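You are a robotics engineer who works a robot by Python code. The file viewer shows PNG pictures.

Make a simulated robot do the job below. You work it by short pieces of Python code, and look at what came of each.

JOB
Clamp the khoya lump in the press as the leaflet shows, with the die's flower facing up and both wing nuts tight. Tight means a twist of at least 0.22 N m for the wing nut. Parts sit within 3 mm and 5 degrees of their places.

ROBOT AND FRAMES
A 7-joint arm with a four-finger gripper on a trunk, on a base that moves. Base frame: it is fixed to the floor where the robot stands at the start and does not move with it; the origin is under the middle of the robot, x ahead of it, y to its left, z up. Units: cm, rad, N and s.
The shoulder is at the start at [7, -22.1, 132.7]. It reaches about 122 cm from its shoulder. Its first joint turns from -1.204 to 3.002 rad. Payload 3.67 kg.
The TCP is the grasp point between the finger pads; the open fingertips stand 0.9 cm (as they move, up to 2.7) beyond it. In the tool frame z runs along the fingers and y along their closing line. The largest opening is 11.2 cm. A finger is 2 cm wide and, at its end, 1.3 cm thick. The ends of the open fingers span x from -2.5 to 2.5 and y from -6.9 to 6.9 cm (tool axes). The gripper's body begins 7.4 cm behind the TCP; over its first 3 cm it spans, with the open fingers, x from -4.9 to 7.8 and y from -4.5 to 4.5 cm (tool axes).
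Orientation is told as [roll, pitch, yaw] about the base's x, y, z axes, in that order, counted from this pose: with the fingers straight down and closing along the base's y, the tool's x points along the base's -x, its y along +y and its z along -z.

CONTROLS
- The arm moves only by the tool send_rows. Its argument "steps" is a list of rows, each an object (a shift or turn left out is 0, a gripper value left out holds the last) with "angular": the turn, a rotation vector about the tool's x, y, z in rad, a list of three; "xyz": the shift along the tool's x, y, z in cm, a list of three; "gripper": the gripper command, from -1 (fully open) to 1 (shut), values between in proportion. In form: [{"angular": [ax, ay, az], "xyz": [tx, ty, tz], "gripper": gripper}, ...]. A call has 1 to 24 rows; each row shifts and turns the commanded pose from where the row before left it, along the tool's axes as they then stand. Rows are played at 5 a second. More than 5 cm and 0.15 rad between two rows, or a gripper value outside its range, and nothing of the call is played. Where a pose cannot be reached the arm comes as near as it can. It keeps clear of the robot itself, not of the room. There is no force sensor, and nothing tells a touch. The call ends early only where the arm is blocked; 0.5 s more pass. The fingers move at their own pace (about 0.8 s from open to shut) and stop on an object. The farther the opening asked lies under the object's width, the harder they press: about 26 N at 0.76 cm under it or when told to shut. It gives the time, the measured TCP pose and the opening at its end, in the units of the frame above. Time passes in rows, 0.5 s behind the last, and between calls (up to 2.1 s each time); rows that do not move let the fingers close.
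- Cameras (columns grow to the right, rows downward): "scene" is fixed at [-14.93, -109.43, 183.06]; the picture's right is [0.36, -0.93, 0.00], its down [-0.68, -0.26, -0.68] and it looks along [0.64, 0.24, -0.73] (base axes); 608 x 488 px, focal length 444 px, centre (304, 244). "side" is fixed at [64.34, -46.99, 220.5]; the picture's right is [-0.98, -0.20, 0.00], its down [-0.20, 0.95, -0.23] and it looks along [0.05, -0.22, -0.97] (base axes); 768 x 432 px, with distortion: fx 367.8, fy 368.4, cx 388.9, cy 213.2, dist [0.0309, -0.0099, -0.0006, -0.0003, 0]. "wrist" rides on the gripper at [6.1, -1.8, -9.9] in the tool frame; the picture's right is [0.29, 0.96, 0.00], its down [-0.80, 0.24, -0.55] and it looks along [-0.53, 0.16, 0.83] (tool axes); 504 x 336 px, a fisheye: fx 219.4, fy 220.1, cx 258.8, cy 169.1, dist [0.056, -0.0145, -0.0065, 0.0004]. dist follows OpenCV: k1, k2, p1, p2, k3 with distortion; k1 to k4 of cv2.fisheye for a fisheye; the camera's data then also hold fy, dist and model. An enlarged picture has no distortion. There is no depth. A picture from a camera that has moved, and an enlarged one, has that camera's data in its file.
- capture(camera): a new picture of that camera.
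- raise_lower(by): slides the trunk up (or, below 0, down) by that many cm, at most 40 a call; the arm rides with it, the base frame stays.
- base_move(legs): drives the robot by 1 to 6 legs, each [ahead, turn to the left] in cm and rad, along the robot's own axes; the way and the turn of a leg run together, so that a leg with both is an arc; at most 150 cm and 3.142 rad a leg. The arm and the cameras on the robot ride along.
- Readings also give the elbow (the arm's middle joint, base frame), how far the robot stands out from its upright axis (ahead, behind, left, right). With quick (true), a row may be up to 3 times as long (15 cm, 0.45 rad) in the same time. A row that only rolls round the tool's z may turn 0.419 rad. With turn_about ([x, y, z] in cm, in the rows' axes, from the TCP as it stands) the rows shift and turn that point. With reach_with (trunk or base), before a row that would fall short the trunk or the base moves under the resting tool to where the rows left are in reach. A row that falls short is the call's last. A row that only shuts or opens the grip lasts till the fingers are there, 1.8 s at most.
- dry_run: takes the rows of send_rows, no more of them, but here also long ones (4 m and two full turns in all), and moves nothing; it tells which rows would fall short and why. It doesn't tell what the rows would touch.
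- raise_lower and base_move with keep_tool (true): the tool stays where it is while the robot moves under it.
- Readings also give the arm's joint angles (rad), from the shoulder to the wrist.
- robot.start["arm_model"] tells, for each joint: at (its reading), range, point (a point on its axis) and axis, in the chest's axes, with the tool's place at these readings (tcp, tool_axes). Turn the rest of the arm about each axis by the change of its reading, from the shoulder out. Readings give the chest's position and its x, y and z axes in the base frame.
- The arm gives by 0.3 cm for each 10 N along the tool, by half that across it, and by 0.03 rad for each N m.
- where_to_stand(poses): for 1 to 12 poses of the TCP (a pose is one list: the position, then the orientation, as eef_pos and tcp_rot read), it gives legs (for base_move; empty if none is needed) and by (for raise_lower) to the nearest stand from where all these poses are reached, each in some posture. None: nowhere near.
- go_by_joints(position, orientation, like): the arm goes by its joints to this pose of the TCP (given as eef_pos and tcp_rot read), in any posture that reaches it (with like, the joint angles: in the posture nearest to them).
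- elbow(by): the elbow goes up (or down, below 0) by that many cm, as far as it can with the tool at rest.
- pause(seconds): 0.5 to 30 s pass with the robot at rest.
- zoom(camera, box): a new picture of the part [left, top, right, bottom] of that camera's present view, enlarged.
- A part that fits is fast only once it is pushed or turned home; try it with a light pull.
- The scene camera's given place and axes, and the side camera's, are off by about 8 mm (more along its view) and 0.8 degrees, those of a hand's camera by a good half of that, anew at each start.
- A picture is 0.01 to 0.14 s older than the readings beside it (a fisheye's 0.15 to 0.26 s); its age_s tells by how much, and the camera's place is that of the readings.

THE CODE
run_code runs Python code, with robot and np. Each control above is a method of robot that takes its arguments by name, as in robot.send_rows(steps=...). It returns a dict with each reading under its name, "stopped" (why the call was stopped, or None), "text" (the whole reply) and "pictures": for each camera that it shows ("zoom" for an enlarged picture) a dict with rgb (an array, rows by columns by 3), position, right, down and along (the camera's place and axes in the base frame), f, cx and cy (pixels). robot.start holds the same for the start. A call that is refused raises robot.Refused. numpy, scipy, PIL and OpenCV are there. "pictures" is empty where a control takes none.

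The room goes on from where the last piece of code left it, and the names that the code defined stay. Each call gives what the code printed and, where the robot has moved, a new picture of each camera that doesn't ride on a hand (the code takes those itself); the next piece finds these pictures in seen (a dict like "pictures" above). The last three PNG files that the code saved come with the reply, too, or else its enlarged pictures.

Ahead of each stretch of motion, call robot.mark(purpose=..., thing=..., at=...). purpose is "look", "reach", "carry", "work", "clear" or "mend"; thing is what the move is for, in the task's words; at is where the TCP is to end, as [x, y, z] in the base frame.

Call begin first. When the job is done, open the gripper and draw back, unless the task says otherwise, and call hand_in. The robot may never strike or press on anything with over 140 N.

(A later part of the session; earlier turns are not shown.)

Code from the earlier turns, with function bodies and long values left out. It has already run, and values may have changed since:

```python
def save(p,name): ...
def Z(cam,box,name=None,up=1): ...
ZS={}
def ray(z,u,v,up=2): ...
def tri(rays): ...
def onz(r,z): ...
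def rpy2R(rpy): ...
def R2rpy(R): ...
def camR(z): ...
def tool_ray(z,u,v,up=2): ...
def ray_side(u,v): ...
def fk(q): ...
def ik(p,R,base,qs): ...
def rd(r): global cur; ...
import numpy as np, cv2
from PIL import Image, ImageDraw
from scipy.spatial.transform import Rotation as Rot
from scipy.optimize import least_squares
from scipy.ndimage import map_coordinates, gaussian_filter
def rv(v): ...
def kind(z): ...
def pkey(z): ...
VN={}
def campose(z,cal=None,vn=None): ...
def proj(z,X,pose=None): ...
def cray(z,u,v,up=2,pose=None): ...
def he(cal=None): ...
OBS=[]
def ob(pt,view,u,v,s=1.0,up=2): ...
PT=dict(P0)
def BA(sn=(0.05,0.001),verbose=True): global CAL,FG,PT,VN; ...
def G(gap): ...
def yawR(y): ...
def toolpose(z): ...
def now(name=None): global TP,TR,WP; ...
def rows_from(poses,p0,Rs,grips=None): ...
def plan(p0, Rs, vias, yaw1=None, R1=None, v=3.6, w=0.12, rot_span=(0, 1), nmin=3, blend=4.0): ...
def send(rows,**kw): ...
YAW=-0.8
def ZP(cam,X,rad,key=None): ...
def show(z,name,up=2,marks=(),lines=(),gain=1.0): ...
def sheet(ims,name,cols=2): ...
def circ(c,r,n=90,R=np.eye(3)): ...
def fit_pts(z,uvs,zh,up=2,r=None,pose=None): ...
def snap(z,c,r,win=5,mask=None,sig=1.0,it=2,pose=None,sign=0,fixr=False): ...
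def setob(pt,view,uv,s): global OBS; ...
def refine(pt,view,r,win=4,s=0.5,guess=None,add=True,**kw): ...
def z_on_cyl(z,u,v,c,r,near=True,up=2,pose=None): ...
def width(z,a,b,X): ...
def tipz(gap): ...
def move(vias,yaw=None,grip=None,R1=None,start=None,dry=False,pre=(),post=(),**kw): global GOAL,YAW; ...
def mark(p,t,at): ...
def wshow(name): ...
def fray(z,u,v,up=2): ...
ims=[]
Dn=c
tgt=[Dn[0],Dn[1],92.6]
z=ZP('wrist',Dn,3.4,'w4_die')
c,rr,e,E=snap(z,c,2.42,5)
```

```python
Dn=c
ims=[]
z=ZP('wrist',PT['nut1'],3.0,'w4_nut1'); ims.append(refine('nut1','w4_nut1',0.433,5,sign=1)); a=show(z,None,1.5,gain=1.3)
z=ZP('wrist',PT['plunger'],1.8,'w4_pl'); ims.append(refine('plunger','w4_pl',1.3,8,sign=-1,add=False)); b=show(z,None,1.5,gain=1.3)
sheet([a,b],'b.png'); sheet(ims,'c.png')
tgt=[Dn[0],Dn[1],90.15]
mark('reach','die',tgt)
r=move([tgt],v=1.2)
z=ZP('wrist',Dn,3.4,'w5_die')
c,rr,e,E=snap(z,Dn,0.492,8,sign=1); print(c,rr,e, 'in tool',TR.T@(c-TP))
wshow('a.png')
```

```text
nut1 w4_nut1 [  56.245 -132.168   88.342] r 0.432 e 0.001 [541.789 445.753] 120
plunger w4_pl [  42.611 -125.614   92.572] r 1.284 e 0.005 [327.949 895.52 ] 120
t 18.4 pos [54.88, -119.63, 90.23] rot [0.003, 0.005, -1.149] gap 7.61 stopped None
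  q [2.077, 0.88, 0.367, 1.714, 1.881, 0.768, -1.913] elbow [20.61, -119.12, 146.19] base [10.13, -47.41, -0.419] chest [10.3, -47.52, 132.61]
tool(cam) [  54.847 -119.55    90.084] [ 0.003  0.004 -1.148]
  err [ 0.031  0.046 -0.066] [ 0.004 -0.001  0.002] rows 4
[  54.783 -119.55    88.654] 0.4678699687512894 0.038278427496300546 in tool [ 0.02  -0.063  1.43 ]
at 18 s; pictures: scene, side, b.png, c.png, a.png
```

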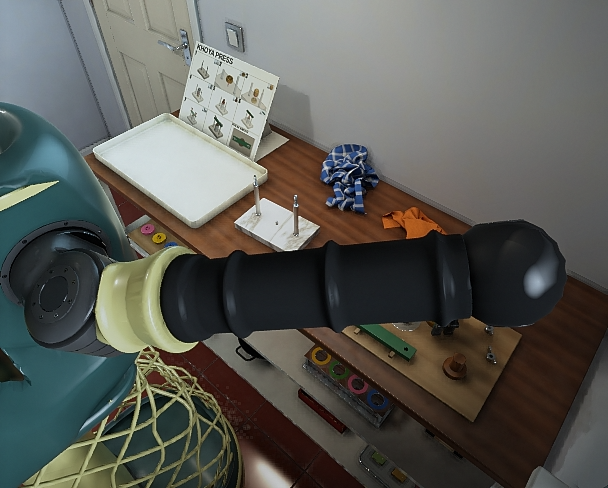

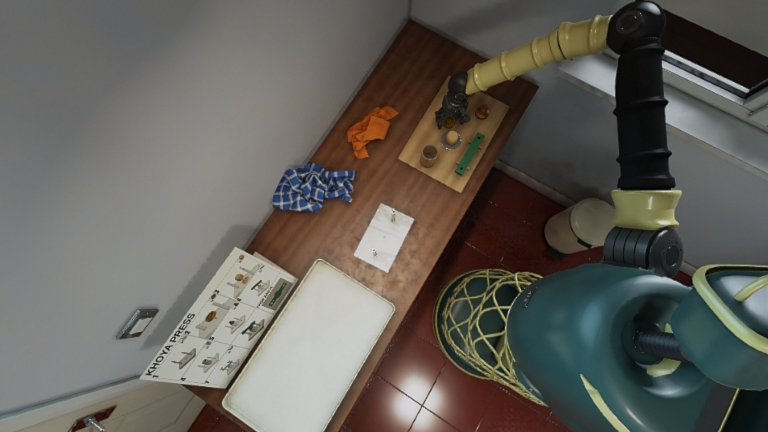

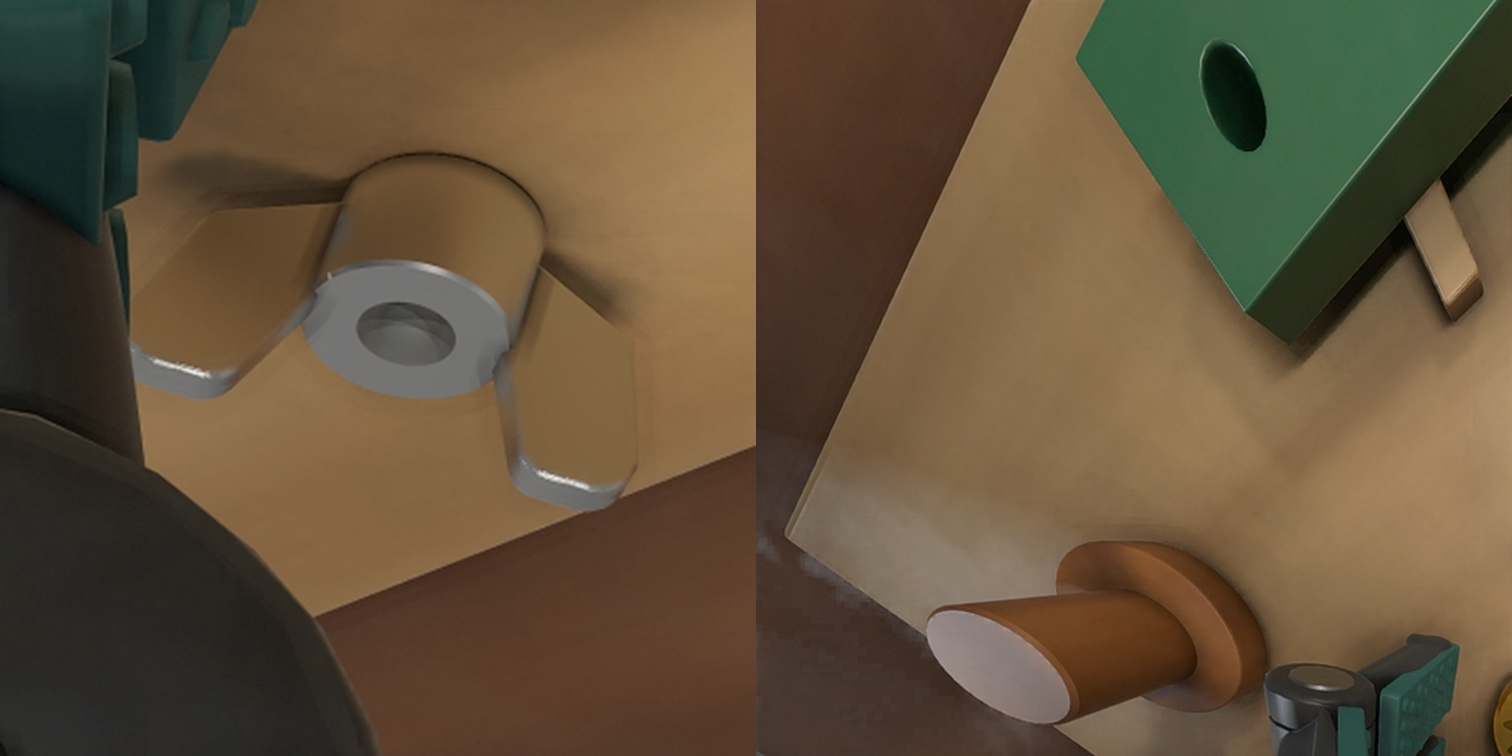

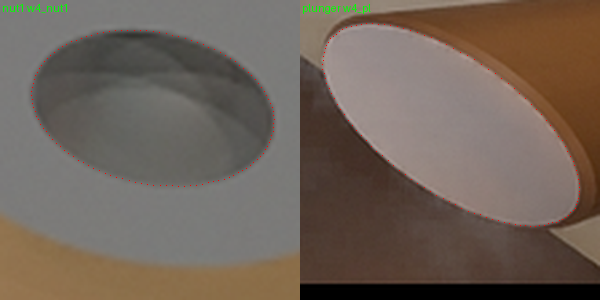

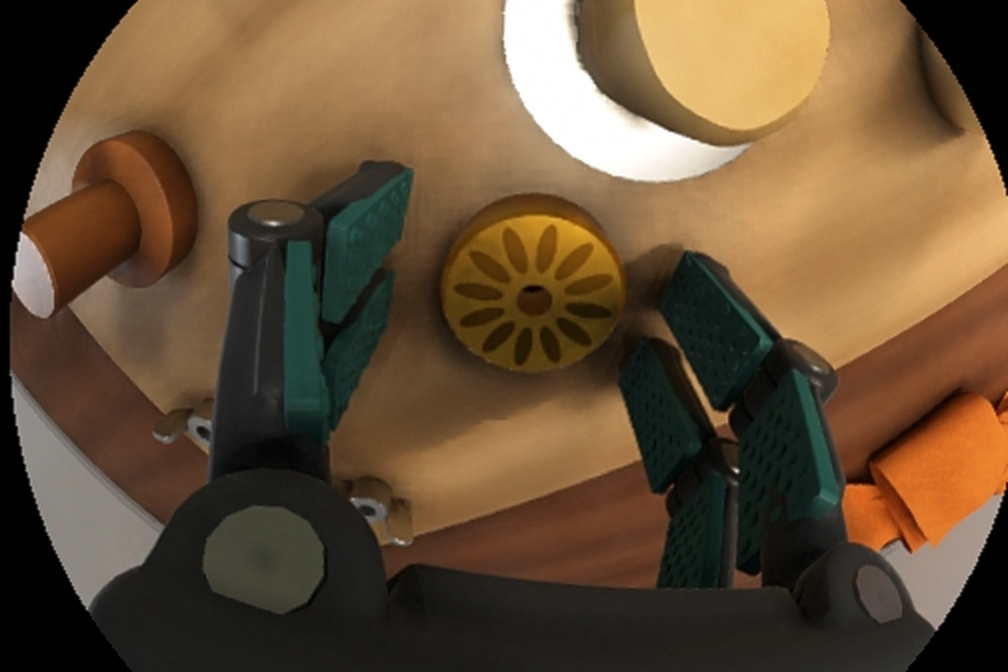

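```python
z=ZP('wrist',PT['nut1'],3.0,'w5_nut1'); refine('nut1','w5_nut1',0.433,6,sign=1)
z=ZP('wrist',PT['lump'],3.0,'w5_lump')
mark('reach','die',TP)
r=send([{'gripper':G(4.0)}]); now()
def inhand(z,c0,r,**kw):
    # circle of known radius, square to the tool: its centre in the tool frame
    H=he(); c=np.array(c0,float)
    c,rr,e,E=snap(z,c,r,pose=H,**kw)
    c=H[1]+(c-H[1])*r/rr
    return c,e,E
z=ZP('wrist',TP+[0,0,-1.45],3.3,'w6_die')
cd,e,E=inhand(z,[0,0,1.43],2.40,win=10); print('die in hand',cd,e)
show(z,'b.png',lines=[E])
pin=PT['pin_top']; YP=float(np.arctan2(-(PT['postA_top']-PT['postB_top'])[0],(PT['postA_top']-PT['postB_top'])[1])); print(YP)
if 4.6<r['finger_gap']<5.3:
    tgt=[pin[0],pin[1],106]
    mark('carry','die',tgt)
    r=move([[TP[0],TP[1],102],[67.5,-81,110],[pin[0],pin[1],110],tgt],yaw=YP,v=4.5,blend=6,rot_span=(0.08,0.85))
    wshow('a.png')
```

```text
nut1 w5_nut1 [  56.343 -132.219   88.342] r 0.507 e 0.031 [560.221 440.76 ] 59
t 18.9 pos [54.81, -119.53, 90.31] rot [0.003, 0.005, -1.149] gap 4.96 stopped None
  q [2.079, 0.881, 0.367, 1.716, 1.883, 0.77, -1.915] elbow [20.57, -119.09, 145.83] base [10.13, -47.41, -0.419] chest [10.31, -47.5, 132.61]
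tool(cam) [  54.864 -119.562   90.22 ] [ 0.001  0.005 -1.146]
die in hand [ 0.01  -0.038  1.56 ] 0.022135118787822095
-0.2731187553184959
t 23.1 pos [70.8, -69.46, 105.72] rot [0.001, -0.001, -0.271] gap 4.96 stopped None
  q [2.122, 0.234, 0.82, 1.923, 1.983, 0.88, -1.96] elbow [44.76, -97.3, 157.48] base [10.13, -47.41, -0.419] chest [10.3, -47.46, 132.72]
tool(cam) [ 70.844 -69.541 105.796] [ 0.002 -0.002 -0.272]
  err [ 0.132 -0.009 -0.204] [ 0.002 -0.003  0.001] rows 18
at 23 s; pictures: scene, side, b.png, a.png
```

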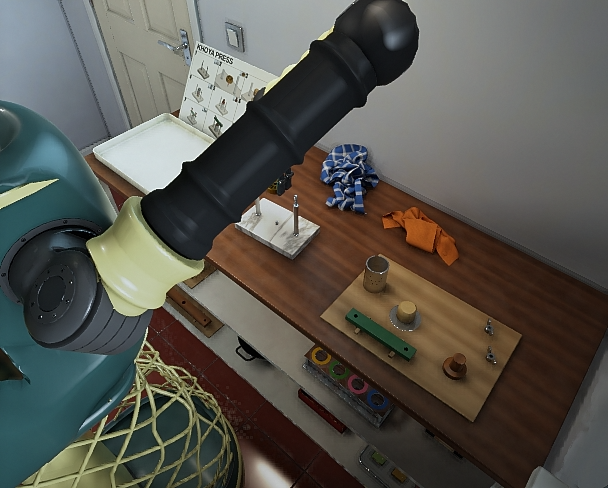

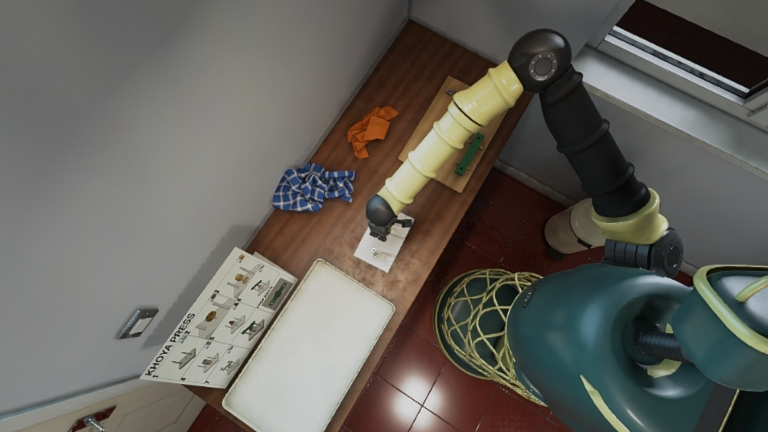

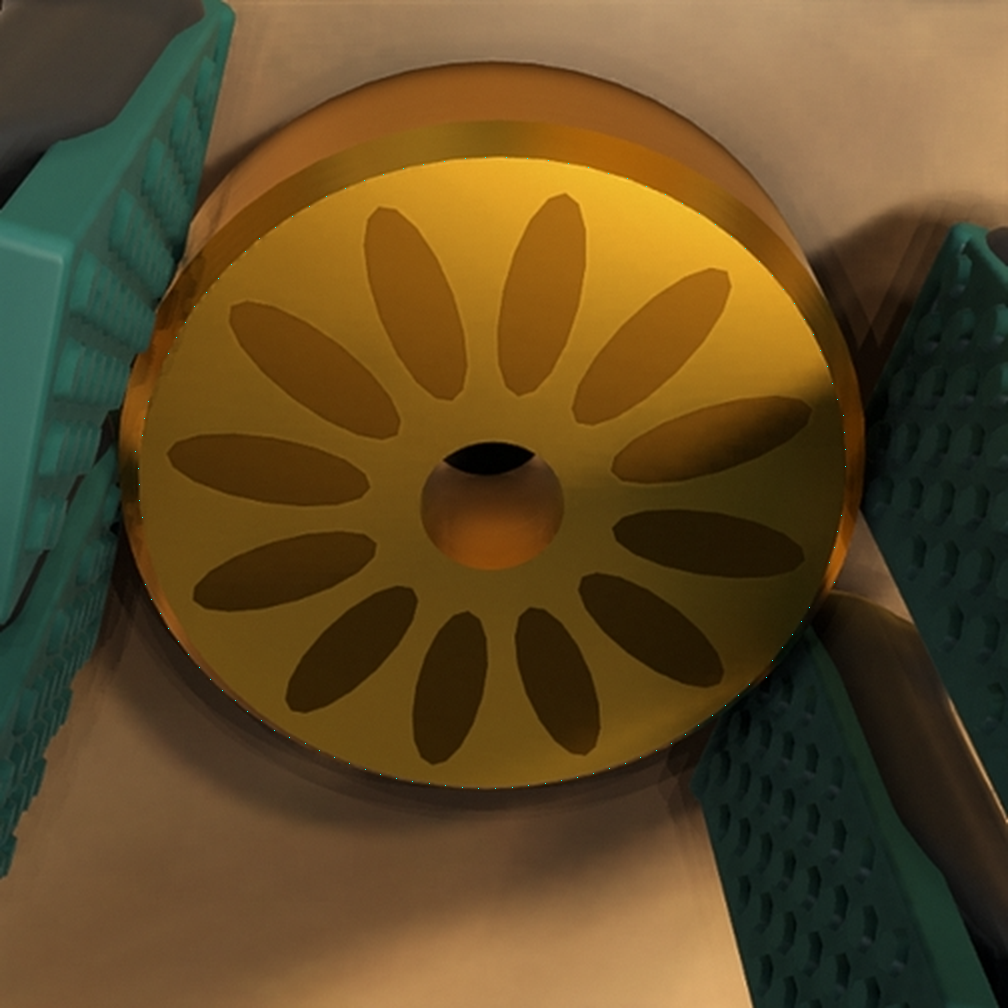

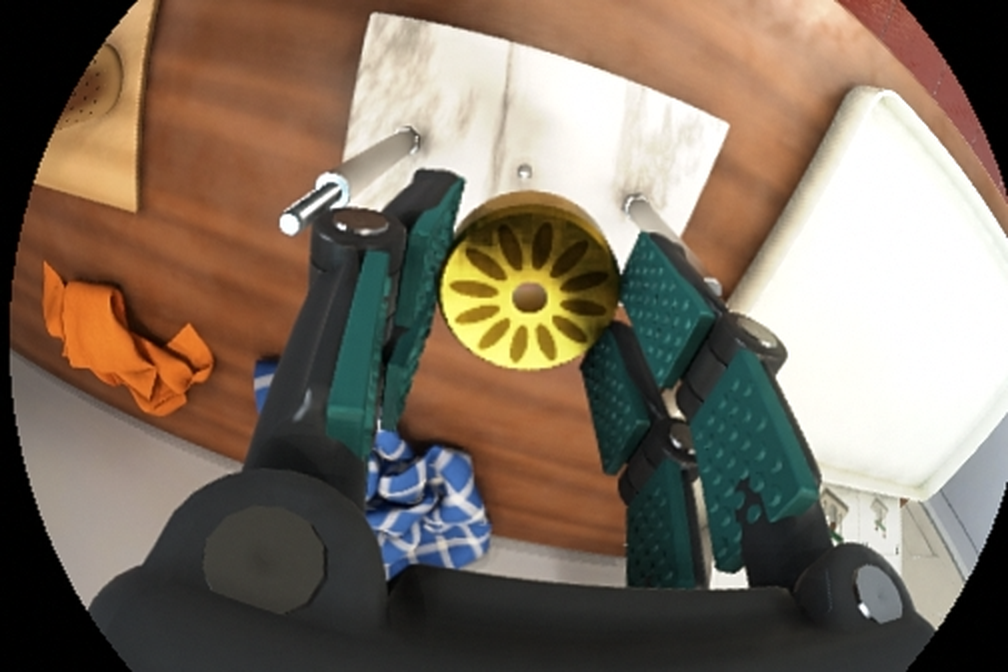

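```python
OBS[:]=[o for o in OBS if o[1]!='w5_nut1']
z=ZP('wrist',PT['pin_top'],2.2,'w7_pin'); a=show(z,None,1.5,marks=[proj(z,PT['pin_top'])]); print(z['f'])
z=ZP('wrist',PT['postB_top']-[0,0,1.5],2.5,'w7_B'); b=show(z,None,1.5,marks=[proj(z,PT['postB_top']),proj(z,PT['postB_sh'])]); print(z['f'])
sheet([a,b],'a.png')
ZS['w7_slab']=Z('wrist',[170,0,370,125],'b.png',3)
ims=[]
for k in ['postA_top','postB_top']:
    X=PT[k].copy(); X[2]=89.2
    z=ZP('wrist',X,2.2,'w7_hex'+k[4]); ims.append(show(z,None,1.5,marks=[proj(z,X)]))
sheet(ims,'c.png')
z=ZP('wrist',TP+[0,0,-1.45],3.3,'w7_die')
cd,e,E=inhand(z,cd,2.40,win=4); print('die in hand',cd,e)
```

```text
1880.1
980.8
die in hand [ 0.008 -0.01   1.598] 0.0024950567895635494
at 23 s; pictures: a.png, b.png, c.png
```

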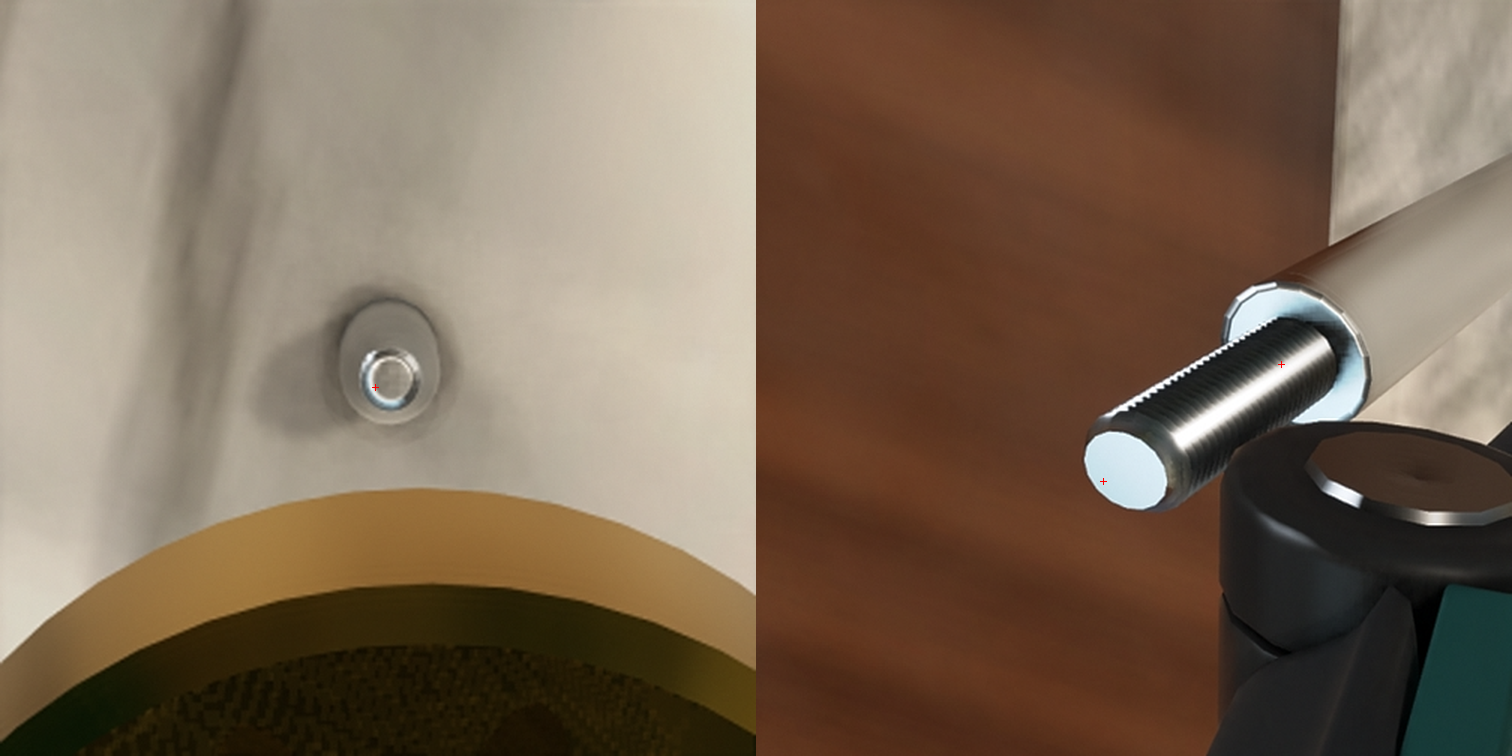

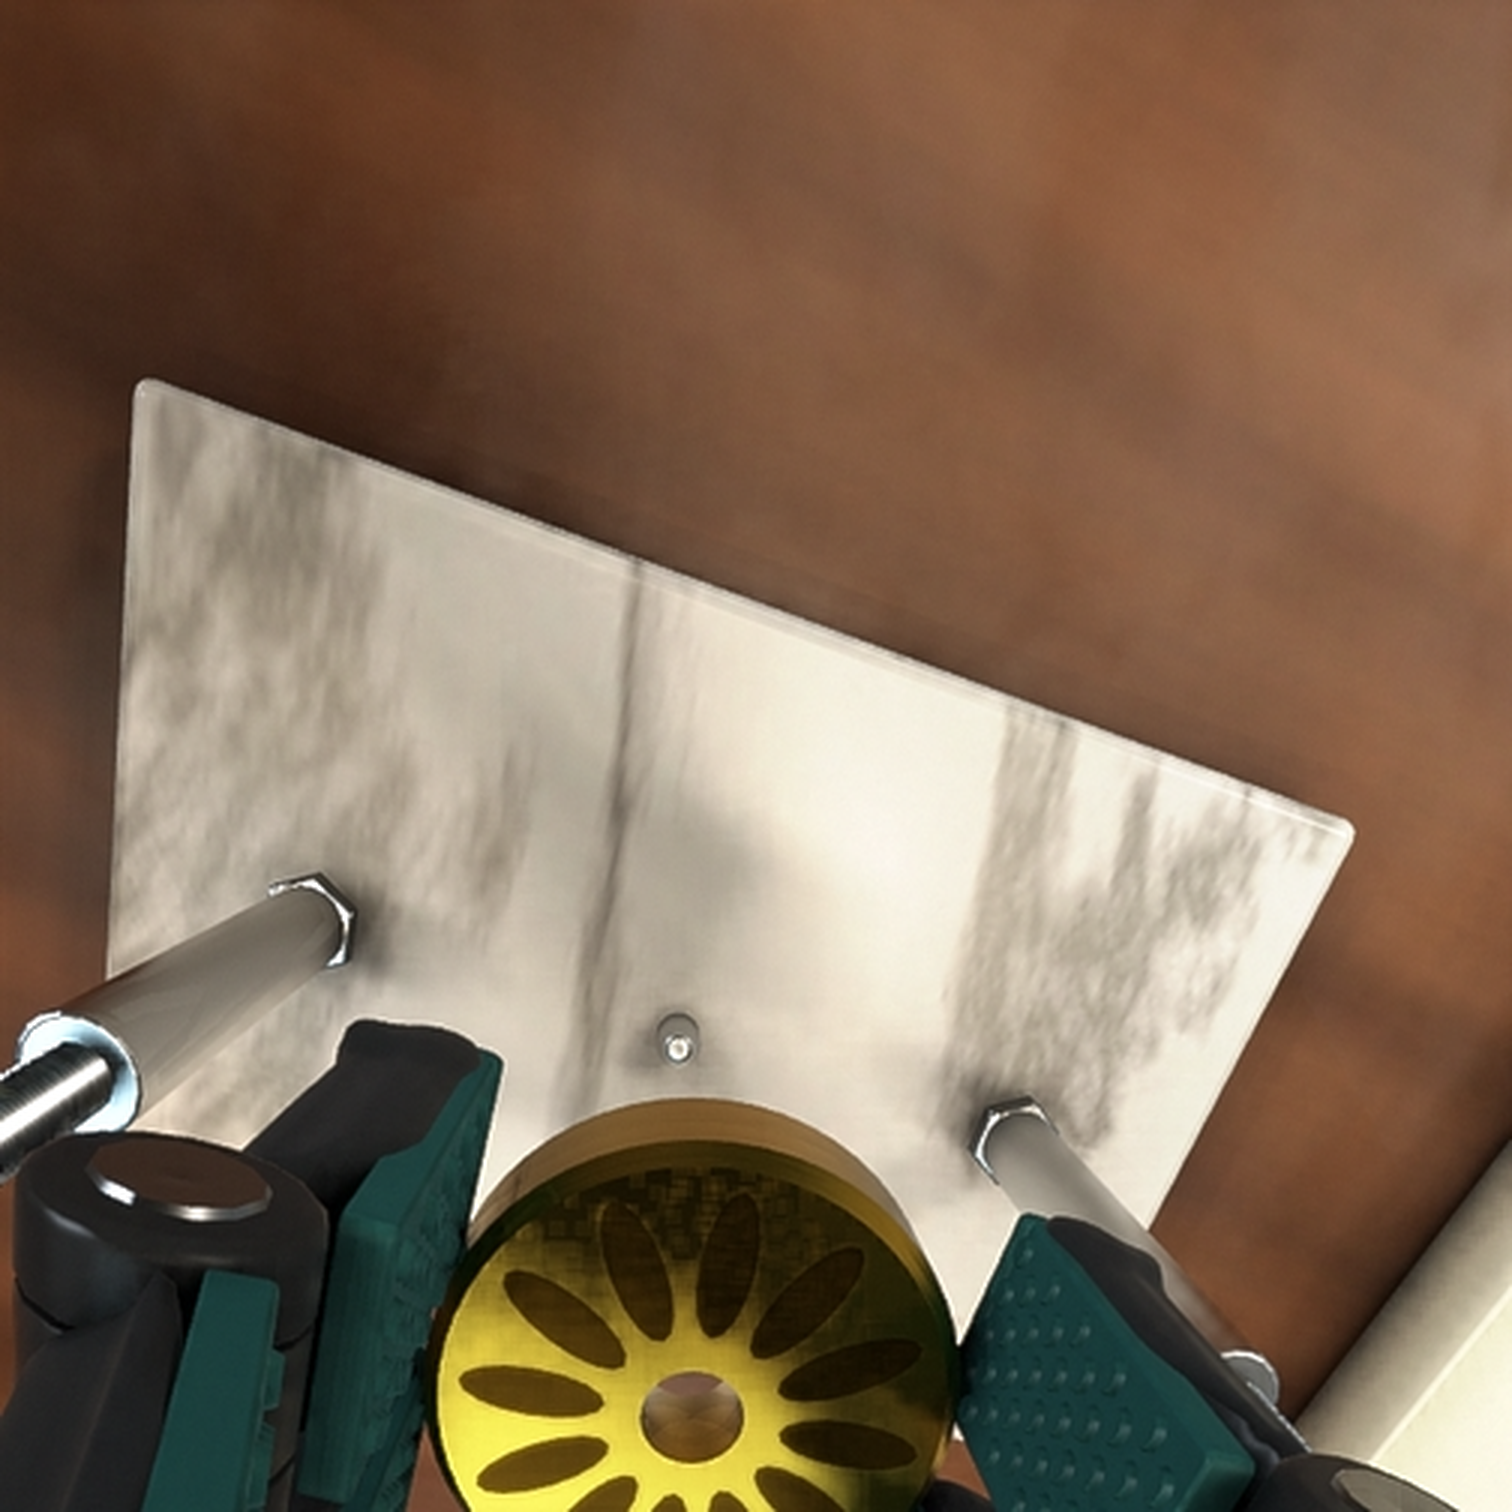

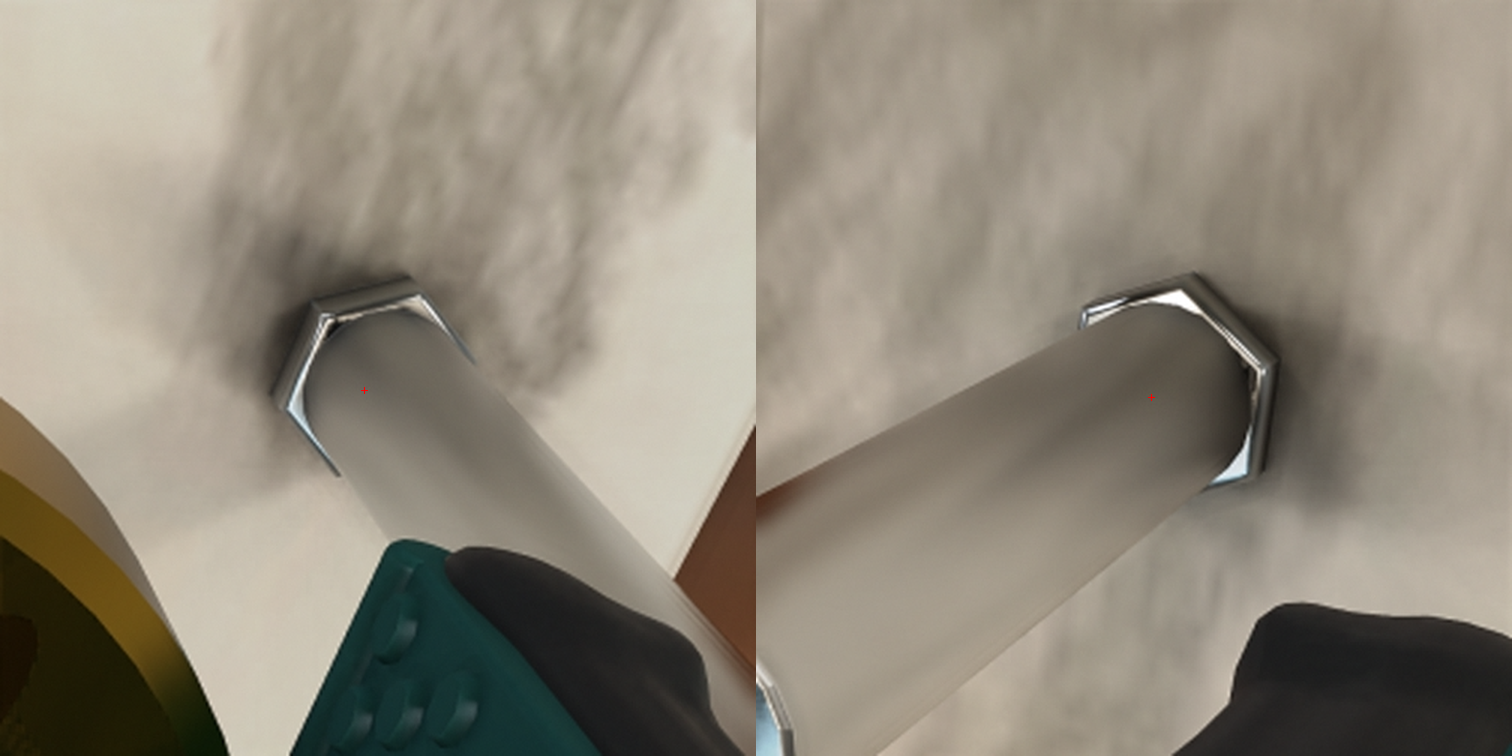

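```python
ims=[]
ims.append(refine('postB_top','w7_B',0.3,4,guess=((1126-756)/1.5*2,470/1.5*2),sign=-1))
ob('pin_top','w7_pin',390,380,1.0,up=1.5)
z=ZP('scene',PT['pin_top'],6,'sc_pin'); a=show(z,None,1.5,marks=[proj(z,PT['pin_top'])])
z=ZP('wrist',PT['postB_sh'],1.2,'w7_Bsh'); b=show(z,None,1.5,marks=[proj(z,PT['postB_sh'])])
BA(sn=(0.065,0.0015))
sheet([a,b]+ims,'a.png')
```

```text
postB_top w7_B [ 68.698 -76.239 103.792] r 0.292 e 0.002 [493.328 628.096] 120
cost 13.519562166143114 n 222 117
scene [ 0.184 -0.095  0.261] [-0.539  0.403  0.088]
side [-0.282 -0.24  -0.116] [0.365 0.172 0.473]
wrist [-0.372  0.01   1.206] [ 0.091 -0.121  0.373]
wrist sd [0.034 0.054 0.076] [0.125 0.12  0.091] FG [2.484 0.509 0.845] he [ 5.346 -1.961 -8.9  ]
view (np.float64(50.61), np.float64(-114.7), np.float64(102.39)) [ 0.041 -0.01   0.03 ] [-0.35  -0.382  0.334]
view (np.float64(53.62), np.float64(-115.31), np.float64(109.39)) [ 0.001 -0.035 -0.03 ] [-0.079 -0.064  0.209]
view (np.float64(53.68), np.float64(-115.16), np.float64(100.62)) [-0.026  0.023 -0.007] [ 0.231  0.052 -0.382]
view (np.float64(55.6), np.float64(-79.59), np.float64(126.12)) [-0.038  0.06  -0.035] [ 0.194  0.647 -0.138]
view (np.float64(64.46), np.float64(-69.65), np.float64(115.68)) [ 0.02  -0.033  0.042] [-0.201 -0.056  0.098]
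bar1 [ 49.383 -99.14   89.482] [0.085 0.094 0.115]
bar2 [ 46.419 -98.156  89.481] [0.081 0.089 0.115]
bar3 [  40.39  -115.454   89.482] [0.077 0.098 0.115]
bar4 [  43.354 -116.472   89.482] [0.078 0.098 0.115]
board1 [  71.787 -100.99    86.859] [0.166 0.101 0.242]
c1 [ 80.221 -60.768  88.538] [0.153 0.128 0.166]
c2 [ 66.96  -57.059  88.538] [0.129 0.128 0.166]
c3 [ 61.114 -78.096  88.538] [0.108 0.097 0.166]
c4 [ 74.393 -81.775  88.538] [0.132 0.104 0.166]
die [  59.143 -118.401   88.583] [0.055 0.068 0.119]
holeA [  47.241 -100.546   89.482] [0.053 0.061 0.114]
holeB [  42.509 -114.116   89.483] [0.056 0.075 0.114]
lump [  52.725 -112.147   91.691] [0.137 0.099 0.223]
nut1 [  56.345 -132.295   88.285] [0.063 0.093 0.118]
nut2 [  48.504 -133.299   88.285] [0.064 0.095 0.118]
pin_top [ 70.701 -69.45   89.923] [0.076 0.065 0.148]
plunger [  42.625 -125.676   92.529] [0.07  0.093 0.128]
postA_sh [ 72.633 -62.538 100.248] [0.092 0.081 0.126]
postA_top [ 72.632 -62.538 103.684] [0.092 0.081 0.113]
postB_sh [ 68.773 -76.362 100.247] [0.063 0.057 0.125]
postB_top [ 68.772 -76.362 103.685] [0.063 0.056 0.113]
sleeve [  60.239 -102.091   95.598] [0.049 0.057 0.105]
  big ('bar1', 'si_parts', array([ 2.489, -5.227]), 2.0)
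at 23 s; pictures: a.png
```

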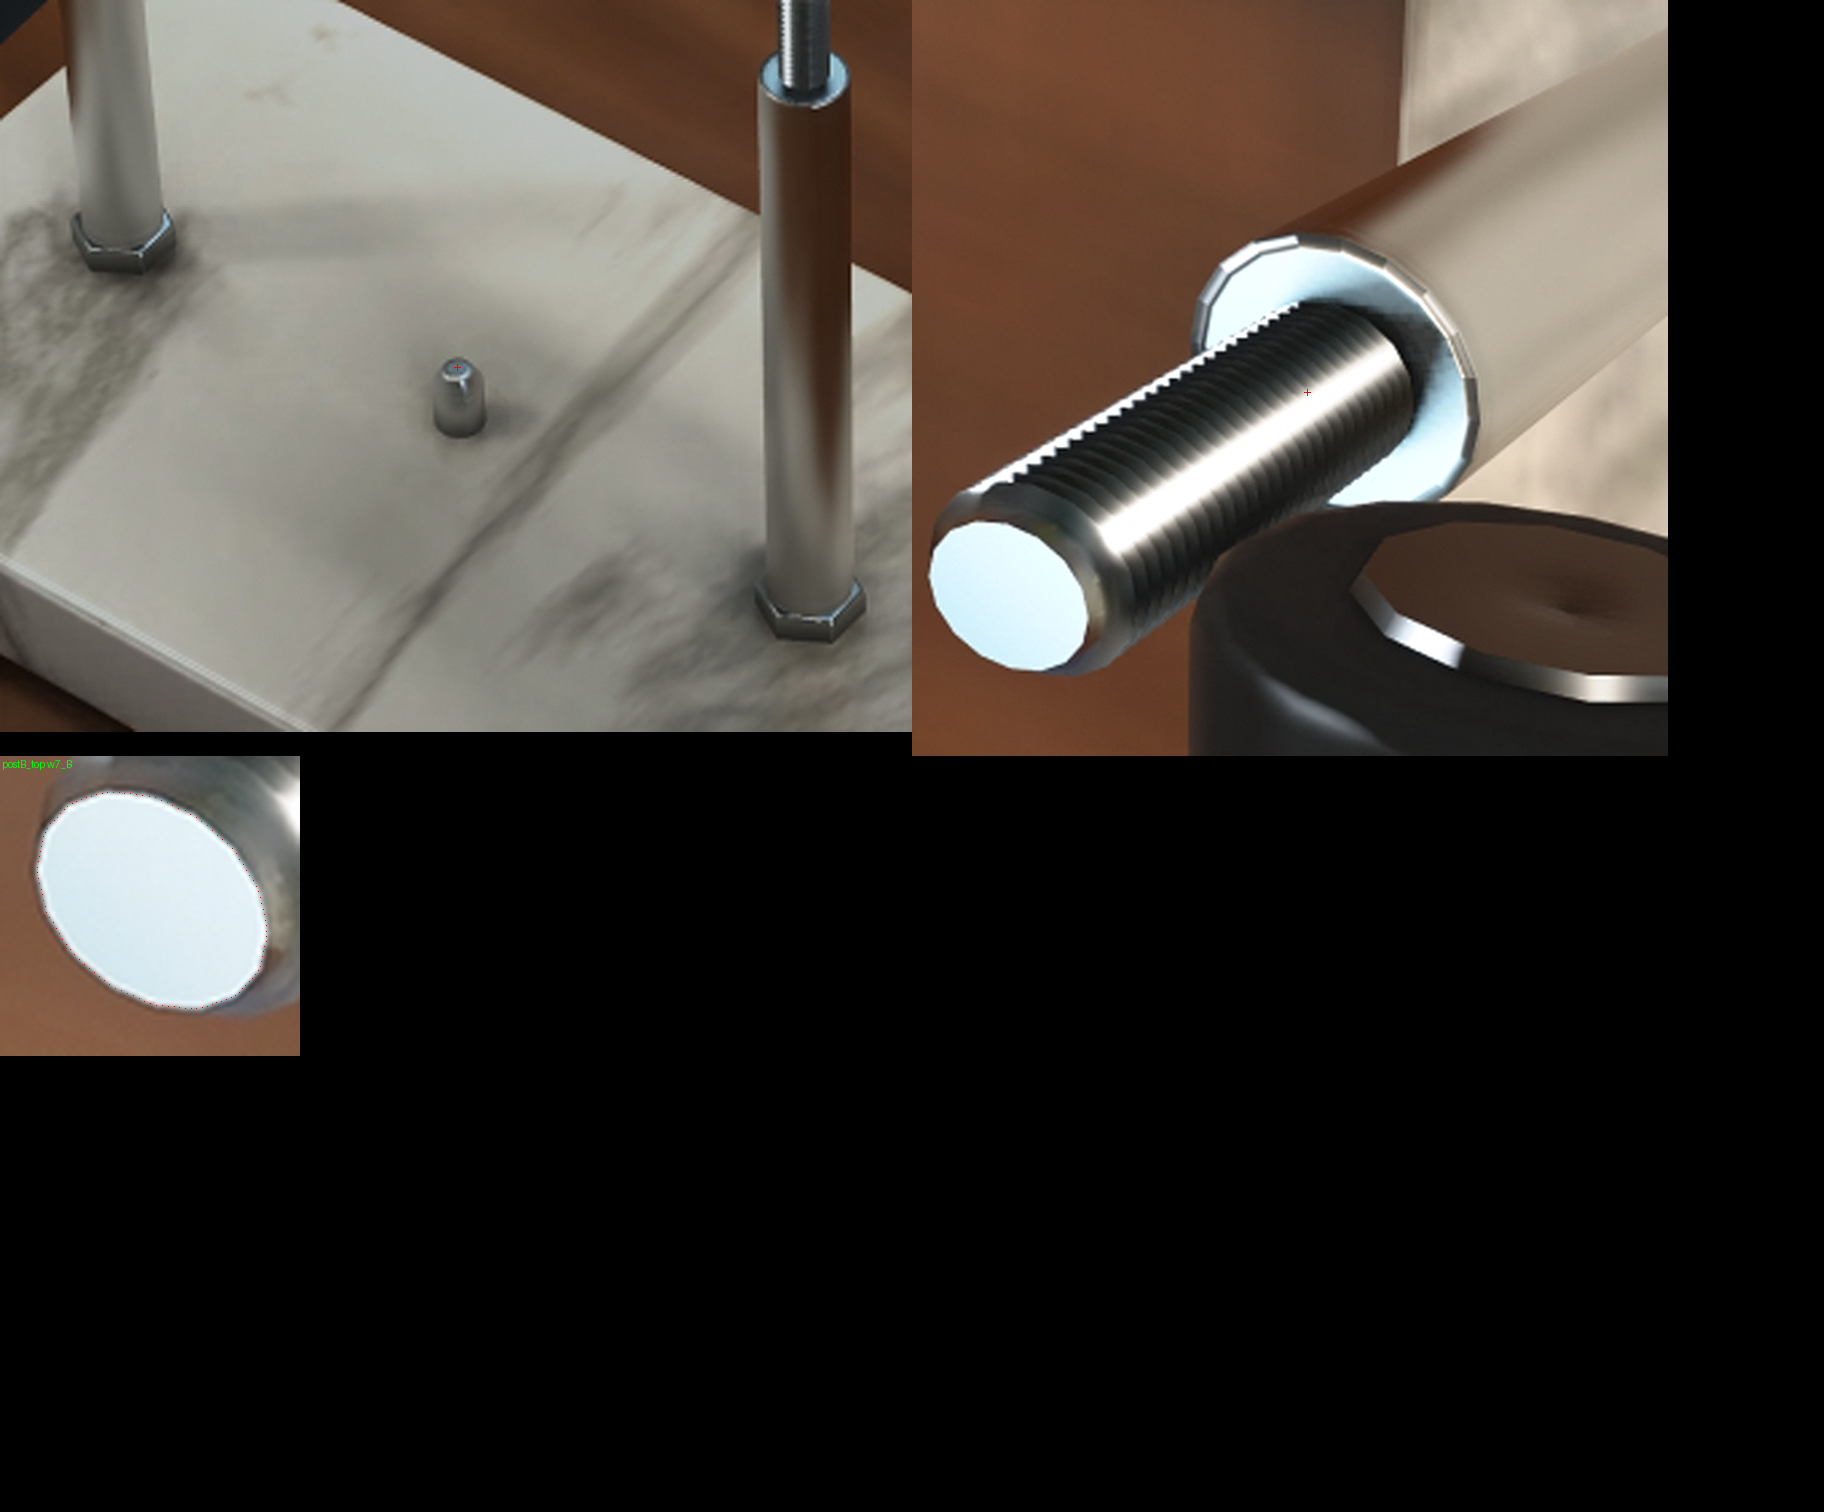

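```python
def pressframe():
    d=PT['postA_top']-PT['postB_top']; y=float(np.arctan2(-d[0],d[1])); return np.r_[(PT['postA_top']+PT['postB_top'])[:2]/2,0],rv([0,0,y]),y,np.linalg.norm(d)/2
PO,PR,YP,HS=pressframe(); print(PO,YP,HS)
print('slab top from pin foot',z_on_cyl(ZS['sc_pin'],460,437,PT['pin_top'],0.42,up=1.5),z_on_cyl(ZS['w7_pin'],390,297,PT['pin_top'],0.42,up=1.5))
RHO=0.15
SL=dict(f=-6.9,k=6.9,a=10.92,b=-10.92,z=88.68)
def slab_axis(name,S=None):
    S=SL if S is None else S; zc=S['z']-RHO
    if name=='f': a,b,n=[S['f']+RHO,-10.3,zc],[S['f']+RHO,10.3,zc],[-1,0,0]
    if name=='k': a,b,n=[S['k']-RHO,-10.3,zc],[S['k']-RHO,10.3,zc],[1,0,0]
    if name=='a': a,b,n=[-6.3,S['a']-RHO,zc],[6.3,S['a']-RHO,zc],[0,1,0]
    if name=='b': a,b,n=[-6.3,S['b']+RHO,zc],[6.3,S['b']+RHO,zc],[0,-1,0]
    return PO+PR@a,PO+PR@b,PR@np.array(n,float)
def slab_edges(z,pose=None,wcm=0.45):
    pose=campose(z) if pose is None else pose; out=[]
    g=[gaussian_filter(z['rgb'][...,k].astype(float),0.8) for k in range(3)]; H,W=g[0].shape
    for name in 'fkab':
        a,b,n=slab_axis(name)
        if (pose[1]-a)@n>0.1: continue
        t=(b-a)/np.linalg.norm(b-a)
        for s in np.arange(0,np.linalg.norm(b-a),0.2):
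            X=a+s*t; m=np.cross(t,X-pose[1]); m/=np.linalg.norm(m); m*=np.sign(m@n)
            if ((X-pose[1])@pose[0])[2]<1: continue
            ss=np.linspace(-wcm,wcm,73); uv=proj(z,X+np.outer(RHO+ss,m),pose)
            if uv.min()<2 or uv[:,0].max()>W-2 or uv[:,1].max()>H-2: continue
            pr=np.array([map_coordinates(c,[uv[:,1]-.5,uv[:,0]-.5],order=1) for c in g])
            i_,o_=pr[:,:8].mean(1),pr[:,-8:].mean(1)
            if not(i_[2]>1.6*o_[2] and i_[2]>70 and i_[0]<1.3*i_[2] and i_[0]>0.92*i_[1] and o_[0]>1.2*o_[1] and o_[0]>1.35*o_[2]): continue
            # outermost crossing of the level between table and rim
            B=pr[2]; d=-np.gradient(B); cand=[i for i in range(2,71) if d[i]>=d[i-1] and d[i]>=d[i+1] and d[i]>0.4*d.max()]
            if not cand: continue
            i=cand[-1]
            if i<8 or i>64: continue
            ww=np.clip(d[i-5:i+6]-0.6*d[i],0,None); k=(ww@np.arange(i-5,i+6))/ww.sum()
            out.append((name,np.array([np.interp(k,np.arange(73),uv[:,j]) for j in range(2)])))
    return out
def edge_res(name,dirs,pose,S=None):
    a,b,n=slab_axis(name,S); t=(b-a)/np.linalg.norm(b-a); D=dirs@pose[0].T
    m=np.cross(t,D); m/=np.linalg.norm(m,axis=1)[:,None]; m*=np.sign(m@n)[:,None]
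    return m@(pose[1]-a)-RHO
def cdirs(z,uv):
    uv=np.atleast_2d(uv); d=np.c_[(uv[:,0]-z['cx'])/z['f'],(uv[:,1]-z['cy'])/z['f'],np.ones(len(uv))]; return d/np.linalg.norm(d,axis=1)[:,None]
for v in ['w7_slab','w1_press','si_press','sc_press']:
    z=ZS[v]; E=slab_edges(z)
    for nm in 'fkab':
        uv=np.array([e[1] for e in E if e[0]==nm])
        if len(uv)>3:
            res=edge_res(nm,cdirs(z,uv),campose(z)); print(v,nm,len(uv),'med %.3f'%np.median(res),'first/last %.3f %.3f'%(np.median(res[:8]),np.median(res[-8:])),'mad %.3f'%np.median(abs(res-np.median(res))))
    if v=='w7_slab': show(z,'a.png',marks=[e[1] for e in E])
```

```text
[ 70.702 -69.45    0.   ] -0.2722829775840072 7.176565559171167
slab top from pin foot 88.73844139783148 88.71919932124078
w7_slab f 103 med 0.046 first/last 0.033 0.060 mad 0.007
w7_slab a 37 med 0.015 first/last 0.009 0.021 mad 0.004
w7_slab b 43 med -0.022 first/last -0.013 -0.026 mad 0.007
w1_press k 96 med 0.025 first/last 0.034 0.016 mad 0.005
w1_press a 53 med 0.052 first/last 0.045 0.063 mad 0.005
si_press k 103 med 0.025 first/last 0.010 0.019 mad 0.012
si_press b 62 med -0.004 first/last 0.010 -0.020 mad 0.009
sc_press k 92 med -0.007 first/last 0.001 -0.018 mad 0.007
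sc_press a 53 med 0.004 first/last 0.004 0.006 mad 0.005
at 23 s; pictures: a.png
```

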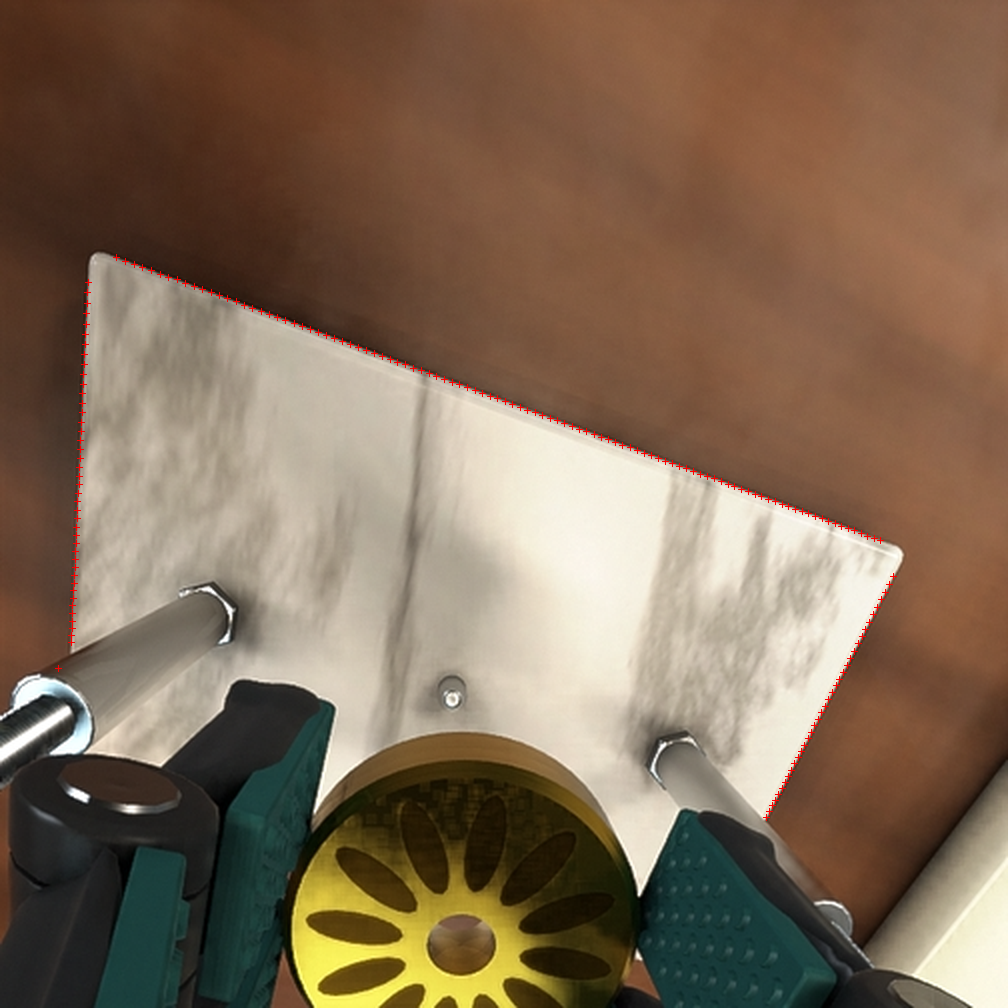

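```python
SL=dict(f=-6.945,k=6.925,a=10.935,b=-10.90,z=88.70)
def infov(X,m=8):
    uv=proj(WP,X); return m<uv[0]<504-m and m<uv[1]<336-m and np.hypot(uv[0]-258.8,uv[1]-169.1)<235
def locate(extra=(),name=None,rad=4.0):
    global TP,TR,LZ
    key=pkey(WP); VN.pop(key,None); LZ=[]
    for x,y in [(-6.9,-8.5),(-6.9,0),(-6.9,8.5),(0,-10.9),(0,10.9),(6.9,-8.5),(6.9,0),(6.9,8.5)]:
        X=PO+PR@[x,y,SL['z']]
        if infov(X,-25):
            try: LZ.append(ZP('wrist',X,rad))
            except robot.Refused as e: pass
    for it in range(2):
        D={}; ims=[]
        for z in LZ:
            E=slab_edges(z)
            for nm,uv in E: D.setdefault(nm,[]).append(cdirs(z,uv)[0])
            if name and it==1: ims.append(show(z,None,0.7,marks=[e[1] for e in E]))
        D={k:np.array(v) for k,v in D.items() if len(v)>=6}
        def f(x):
            pose=campose(WP,vn={key:x}); res=[x[:3]/0.065,x[3:]/0.0015]
            for nm,d in D.items(): res.append(edge_res(nm,d,pose)/(0.006*np.sqrt(len(d))))
            for z,X,uv,s in extra: res.append((proj(z,X,pose)-uv)/s)
            return np.concatenate(res)
        x=np.zeros(6)
        for k in range(3):
            s=least_squares(f,x,x_scale=[.05]*3+[.001]*3); x=s.x
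            pose=campose(WP,vn={key:x})
            for nm in D:
                e=edge_res(nm,D[nm],pose); D[nm]=D[nm][abs(e-np.median(e))<0.03]
        VN[key]=x
    R,p=campose(WP); H=he(); TR=R@H[0].T; TP=p-TR@H[1]
    print('locate',{k:(len(d),round(float(np.median(edge_res(k,d,(R,p)))),3)) for k,d in D.items()},'corr',x[:3],x[3:]*1000)
    print('  TP',TP,'rpy',np.round(R2rpy(TR),4),'in press',PR.T@(TP-PO))
    if name: sheet(ims,name,4)
locate(extra=[(ZS[o[1]],PT[o[0]],np.array(o[2:4]),0.7) for o in OBS if o[1] in('w7_B','w7_pin')])
def tcp_for(cw,ct,yaw): return np.array(cw)-yawR(yaw)@ct
# die top 1.5 above its bottom
tgt=tcp_for([PO[0],PO[1],PT['pin_top'][2]+0.5+1.5],cd,YP); print(tgt)
mark('carry','die',tgt)
r=move([tgt],yaw=YP,v=2.8)
locate(name='b.png'); wshow('a.png')
z=ZP('wrist',TP+[0,0,-1.45],3.3)
cd,e,E=inhand(z,cd,2.40,win=4); print('die in hand',cd,e,'die in press',PR.T@(TP+TR@cd-PO))
z=ZP('scene',PT['pin_top']+[0,0,1],6); show(z,'c.png',marks=[proj(z,PT['pin_top'])],lines=[proj(z,circ(TP+TR@(cd+[0,0,1.5]),2.58))])
```

```text
locate {'f': (110, 0.005), 'b': (58, -0.003), 'a': (44, -0.004)} corr [ 0.015 -0.006  0.067] [-0.839 -0.372 -1.115]
  TP [ 70.862 -69.562 105.866] rpy [ 0.001 -0.003 -0.273] in press [  0.184  -0.065 105.866]
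[ 70.713 -69.442  93.521]
t 25.3 pos [70.58, -69.43, 93.59] rot [0.001, 0.0, -0.271] gap 4.96 stopped None
  q [1.979, 0.152, 0.714, 1.876, 1.841, 0.735, -1.869] elbow [49.91, -95.01, 151.13] base [10.13, -47.41, -0.419] chest [10.44, -47.4, 132.53]
tool(cam) [ 70.654 -69.58   93.563] [ 0.001 -0.    -0.274]
  err [-0.058 -0.138  0.042] [ 0.001 -0.001 -0.002] rows 8
locate {'f': (110, 0.001), 'b': (73, -0.002), 'a': (49, -0.005), 'k': (46, 0.002)} corr [-0.057 -0.016  0.051] [-0.01   0.673 -0.177]
  TP [ 70.59  -69.598  93.61 ] rpy [ 0.001  0.    -0.274] in press [-0.068 -0.172 93.61 ]
die in hand [ 0.013 -0.008  1.589] 0.011335823343588498 die in press [-0.082 -0.18  92.021]
at 25 s; pictures: scene, side, b.png, a.png, c.png
```

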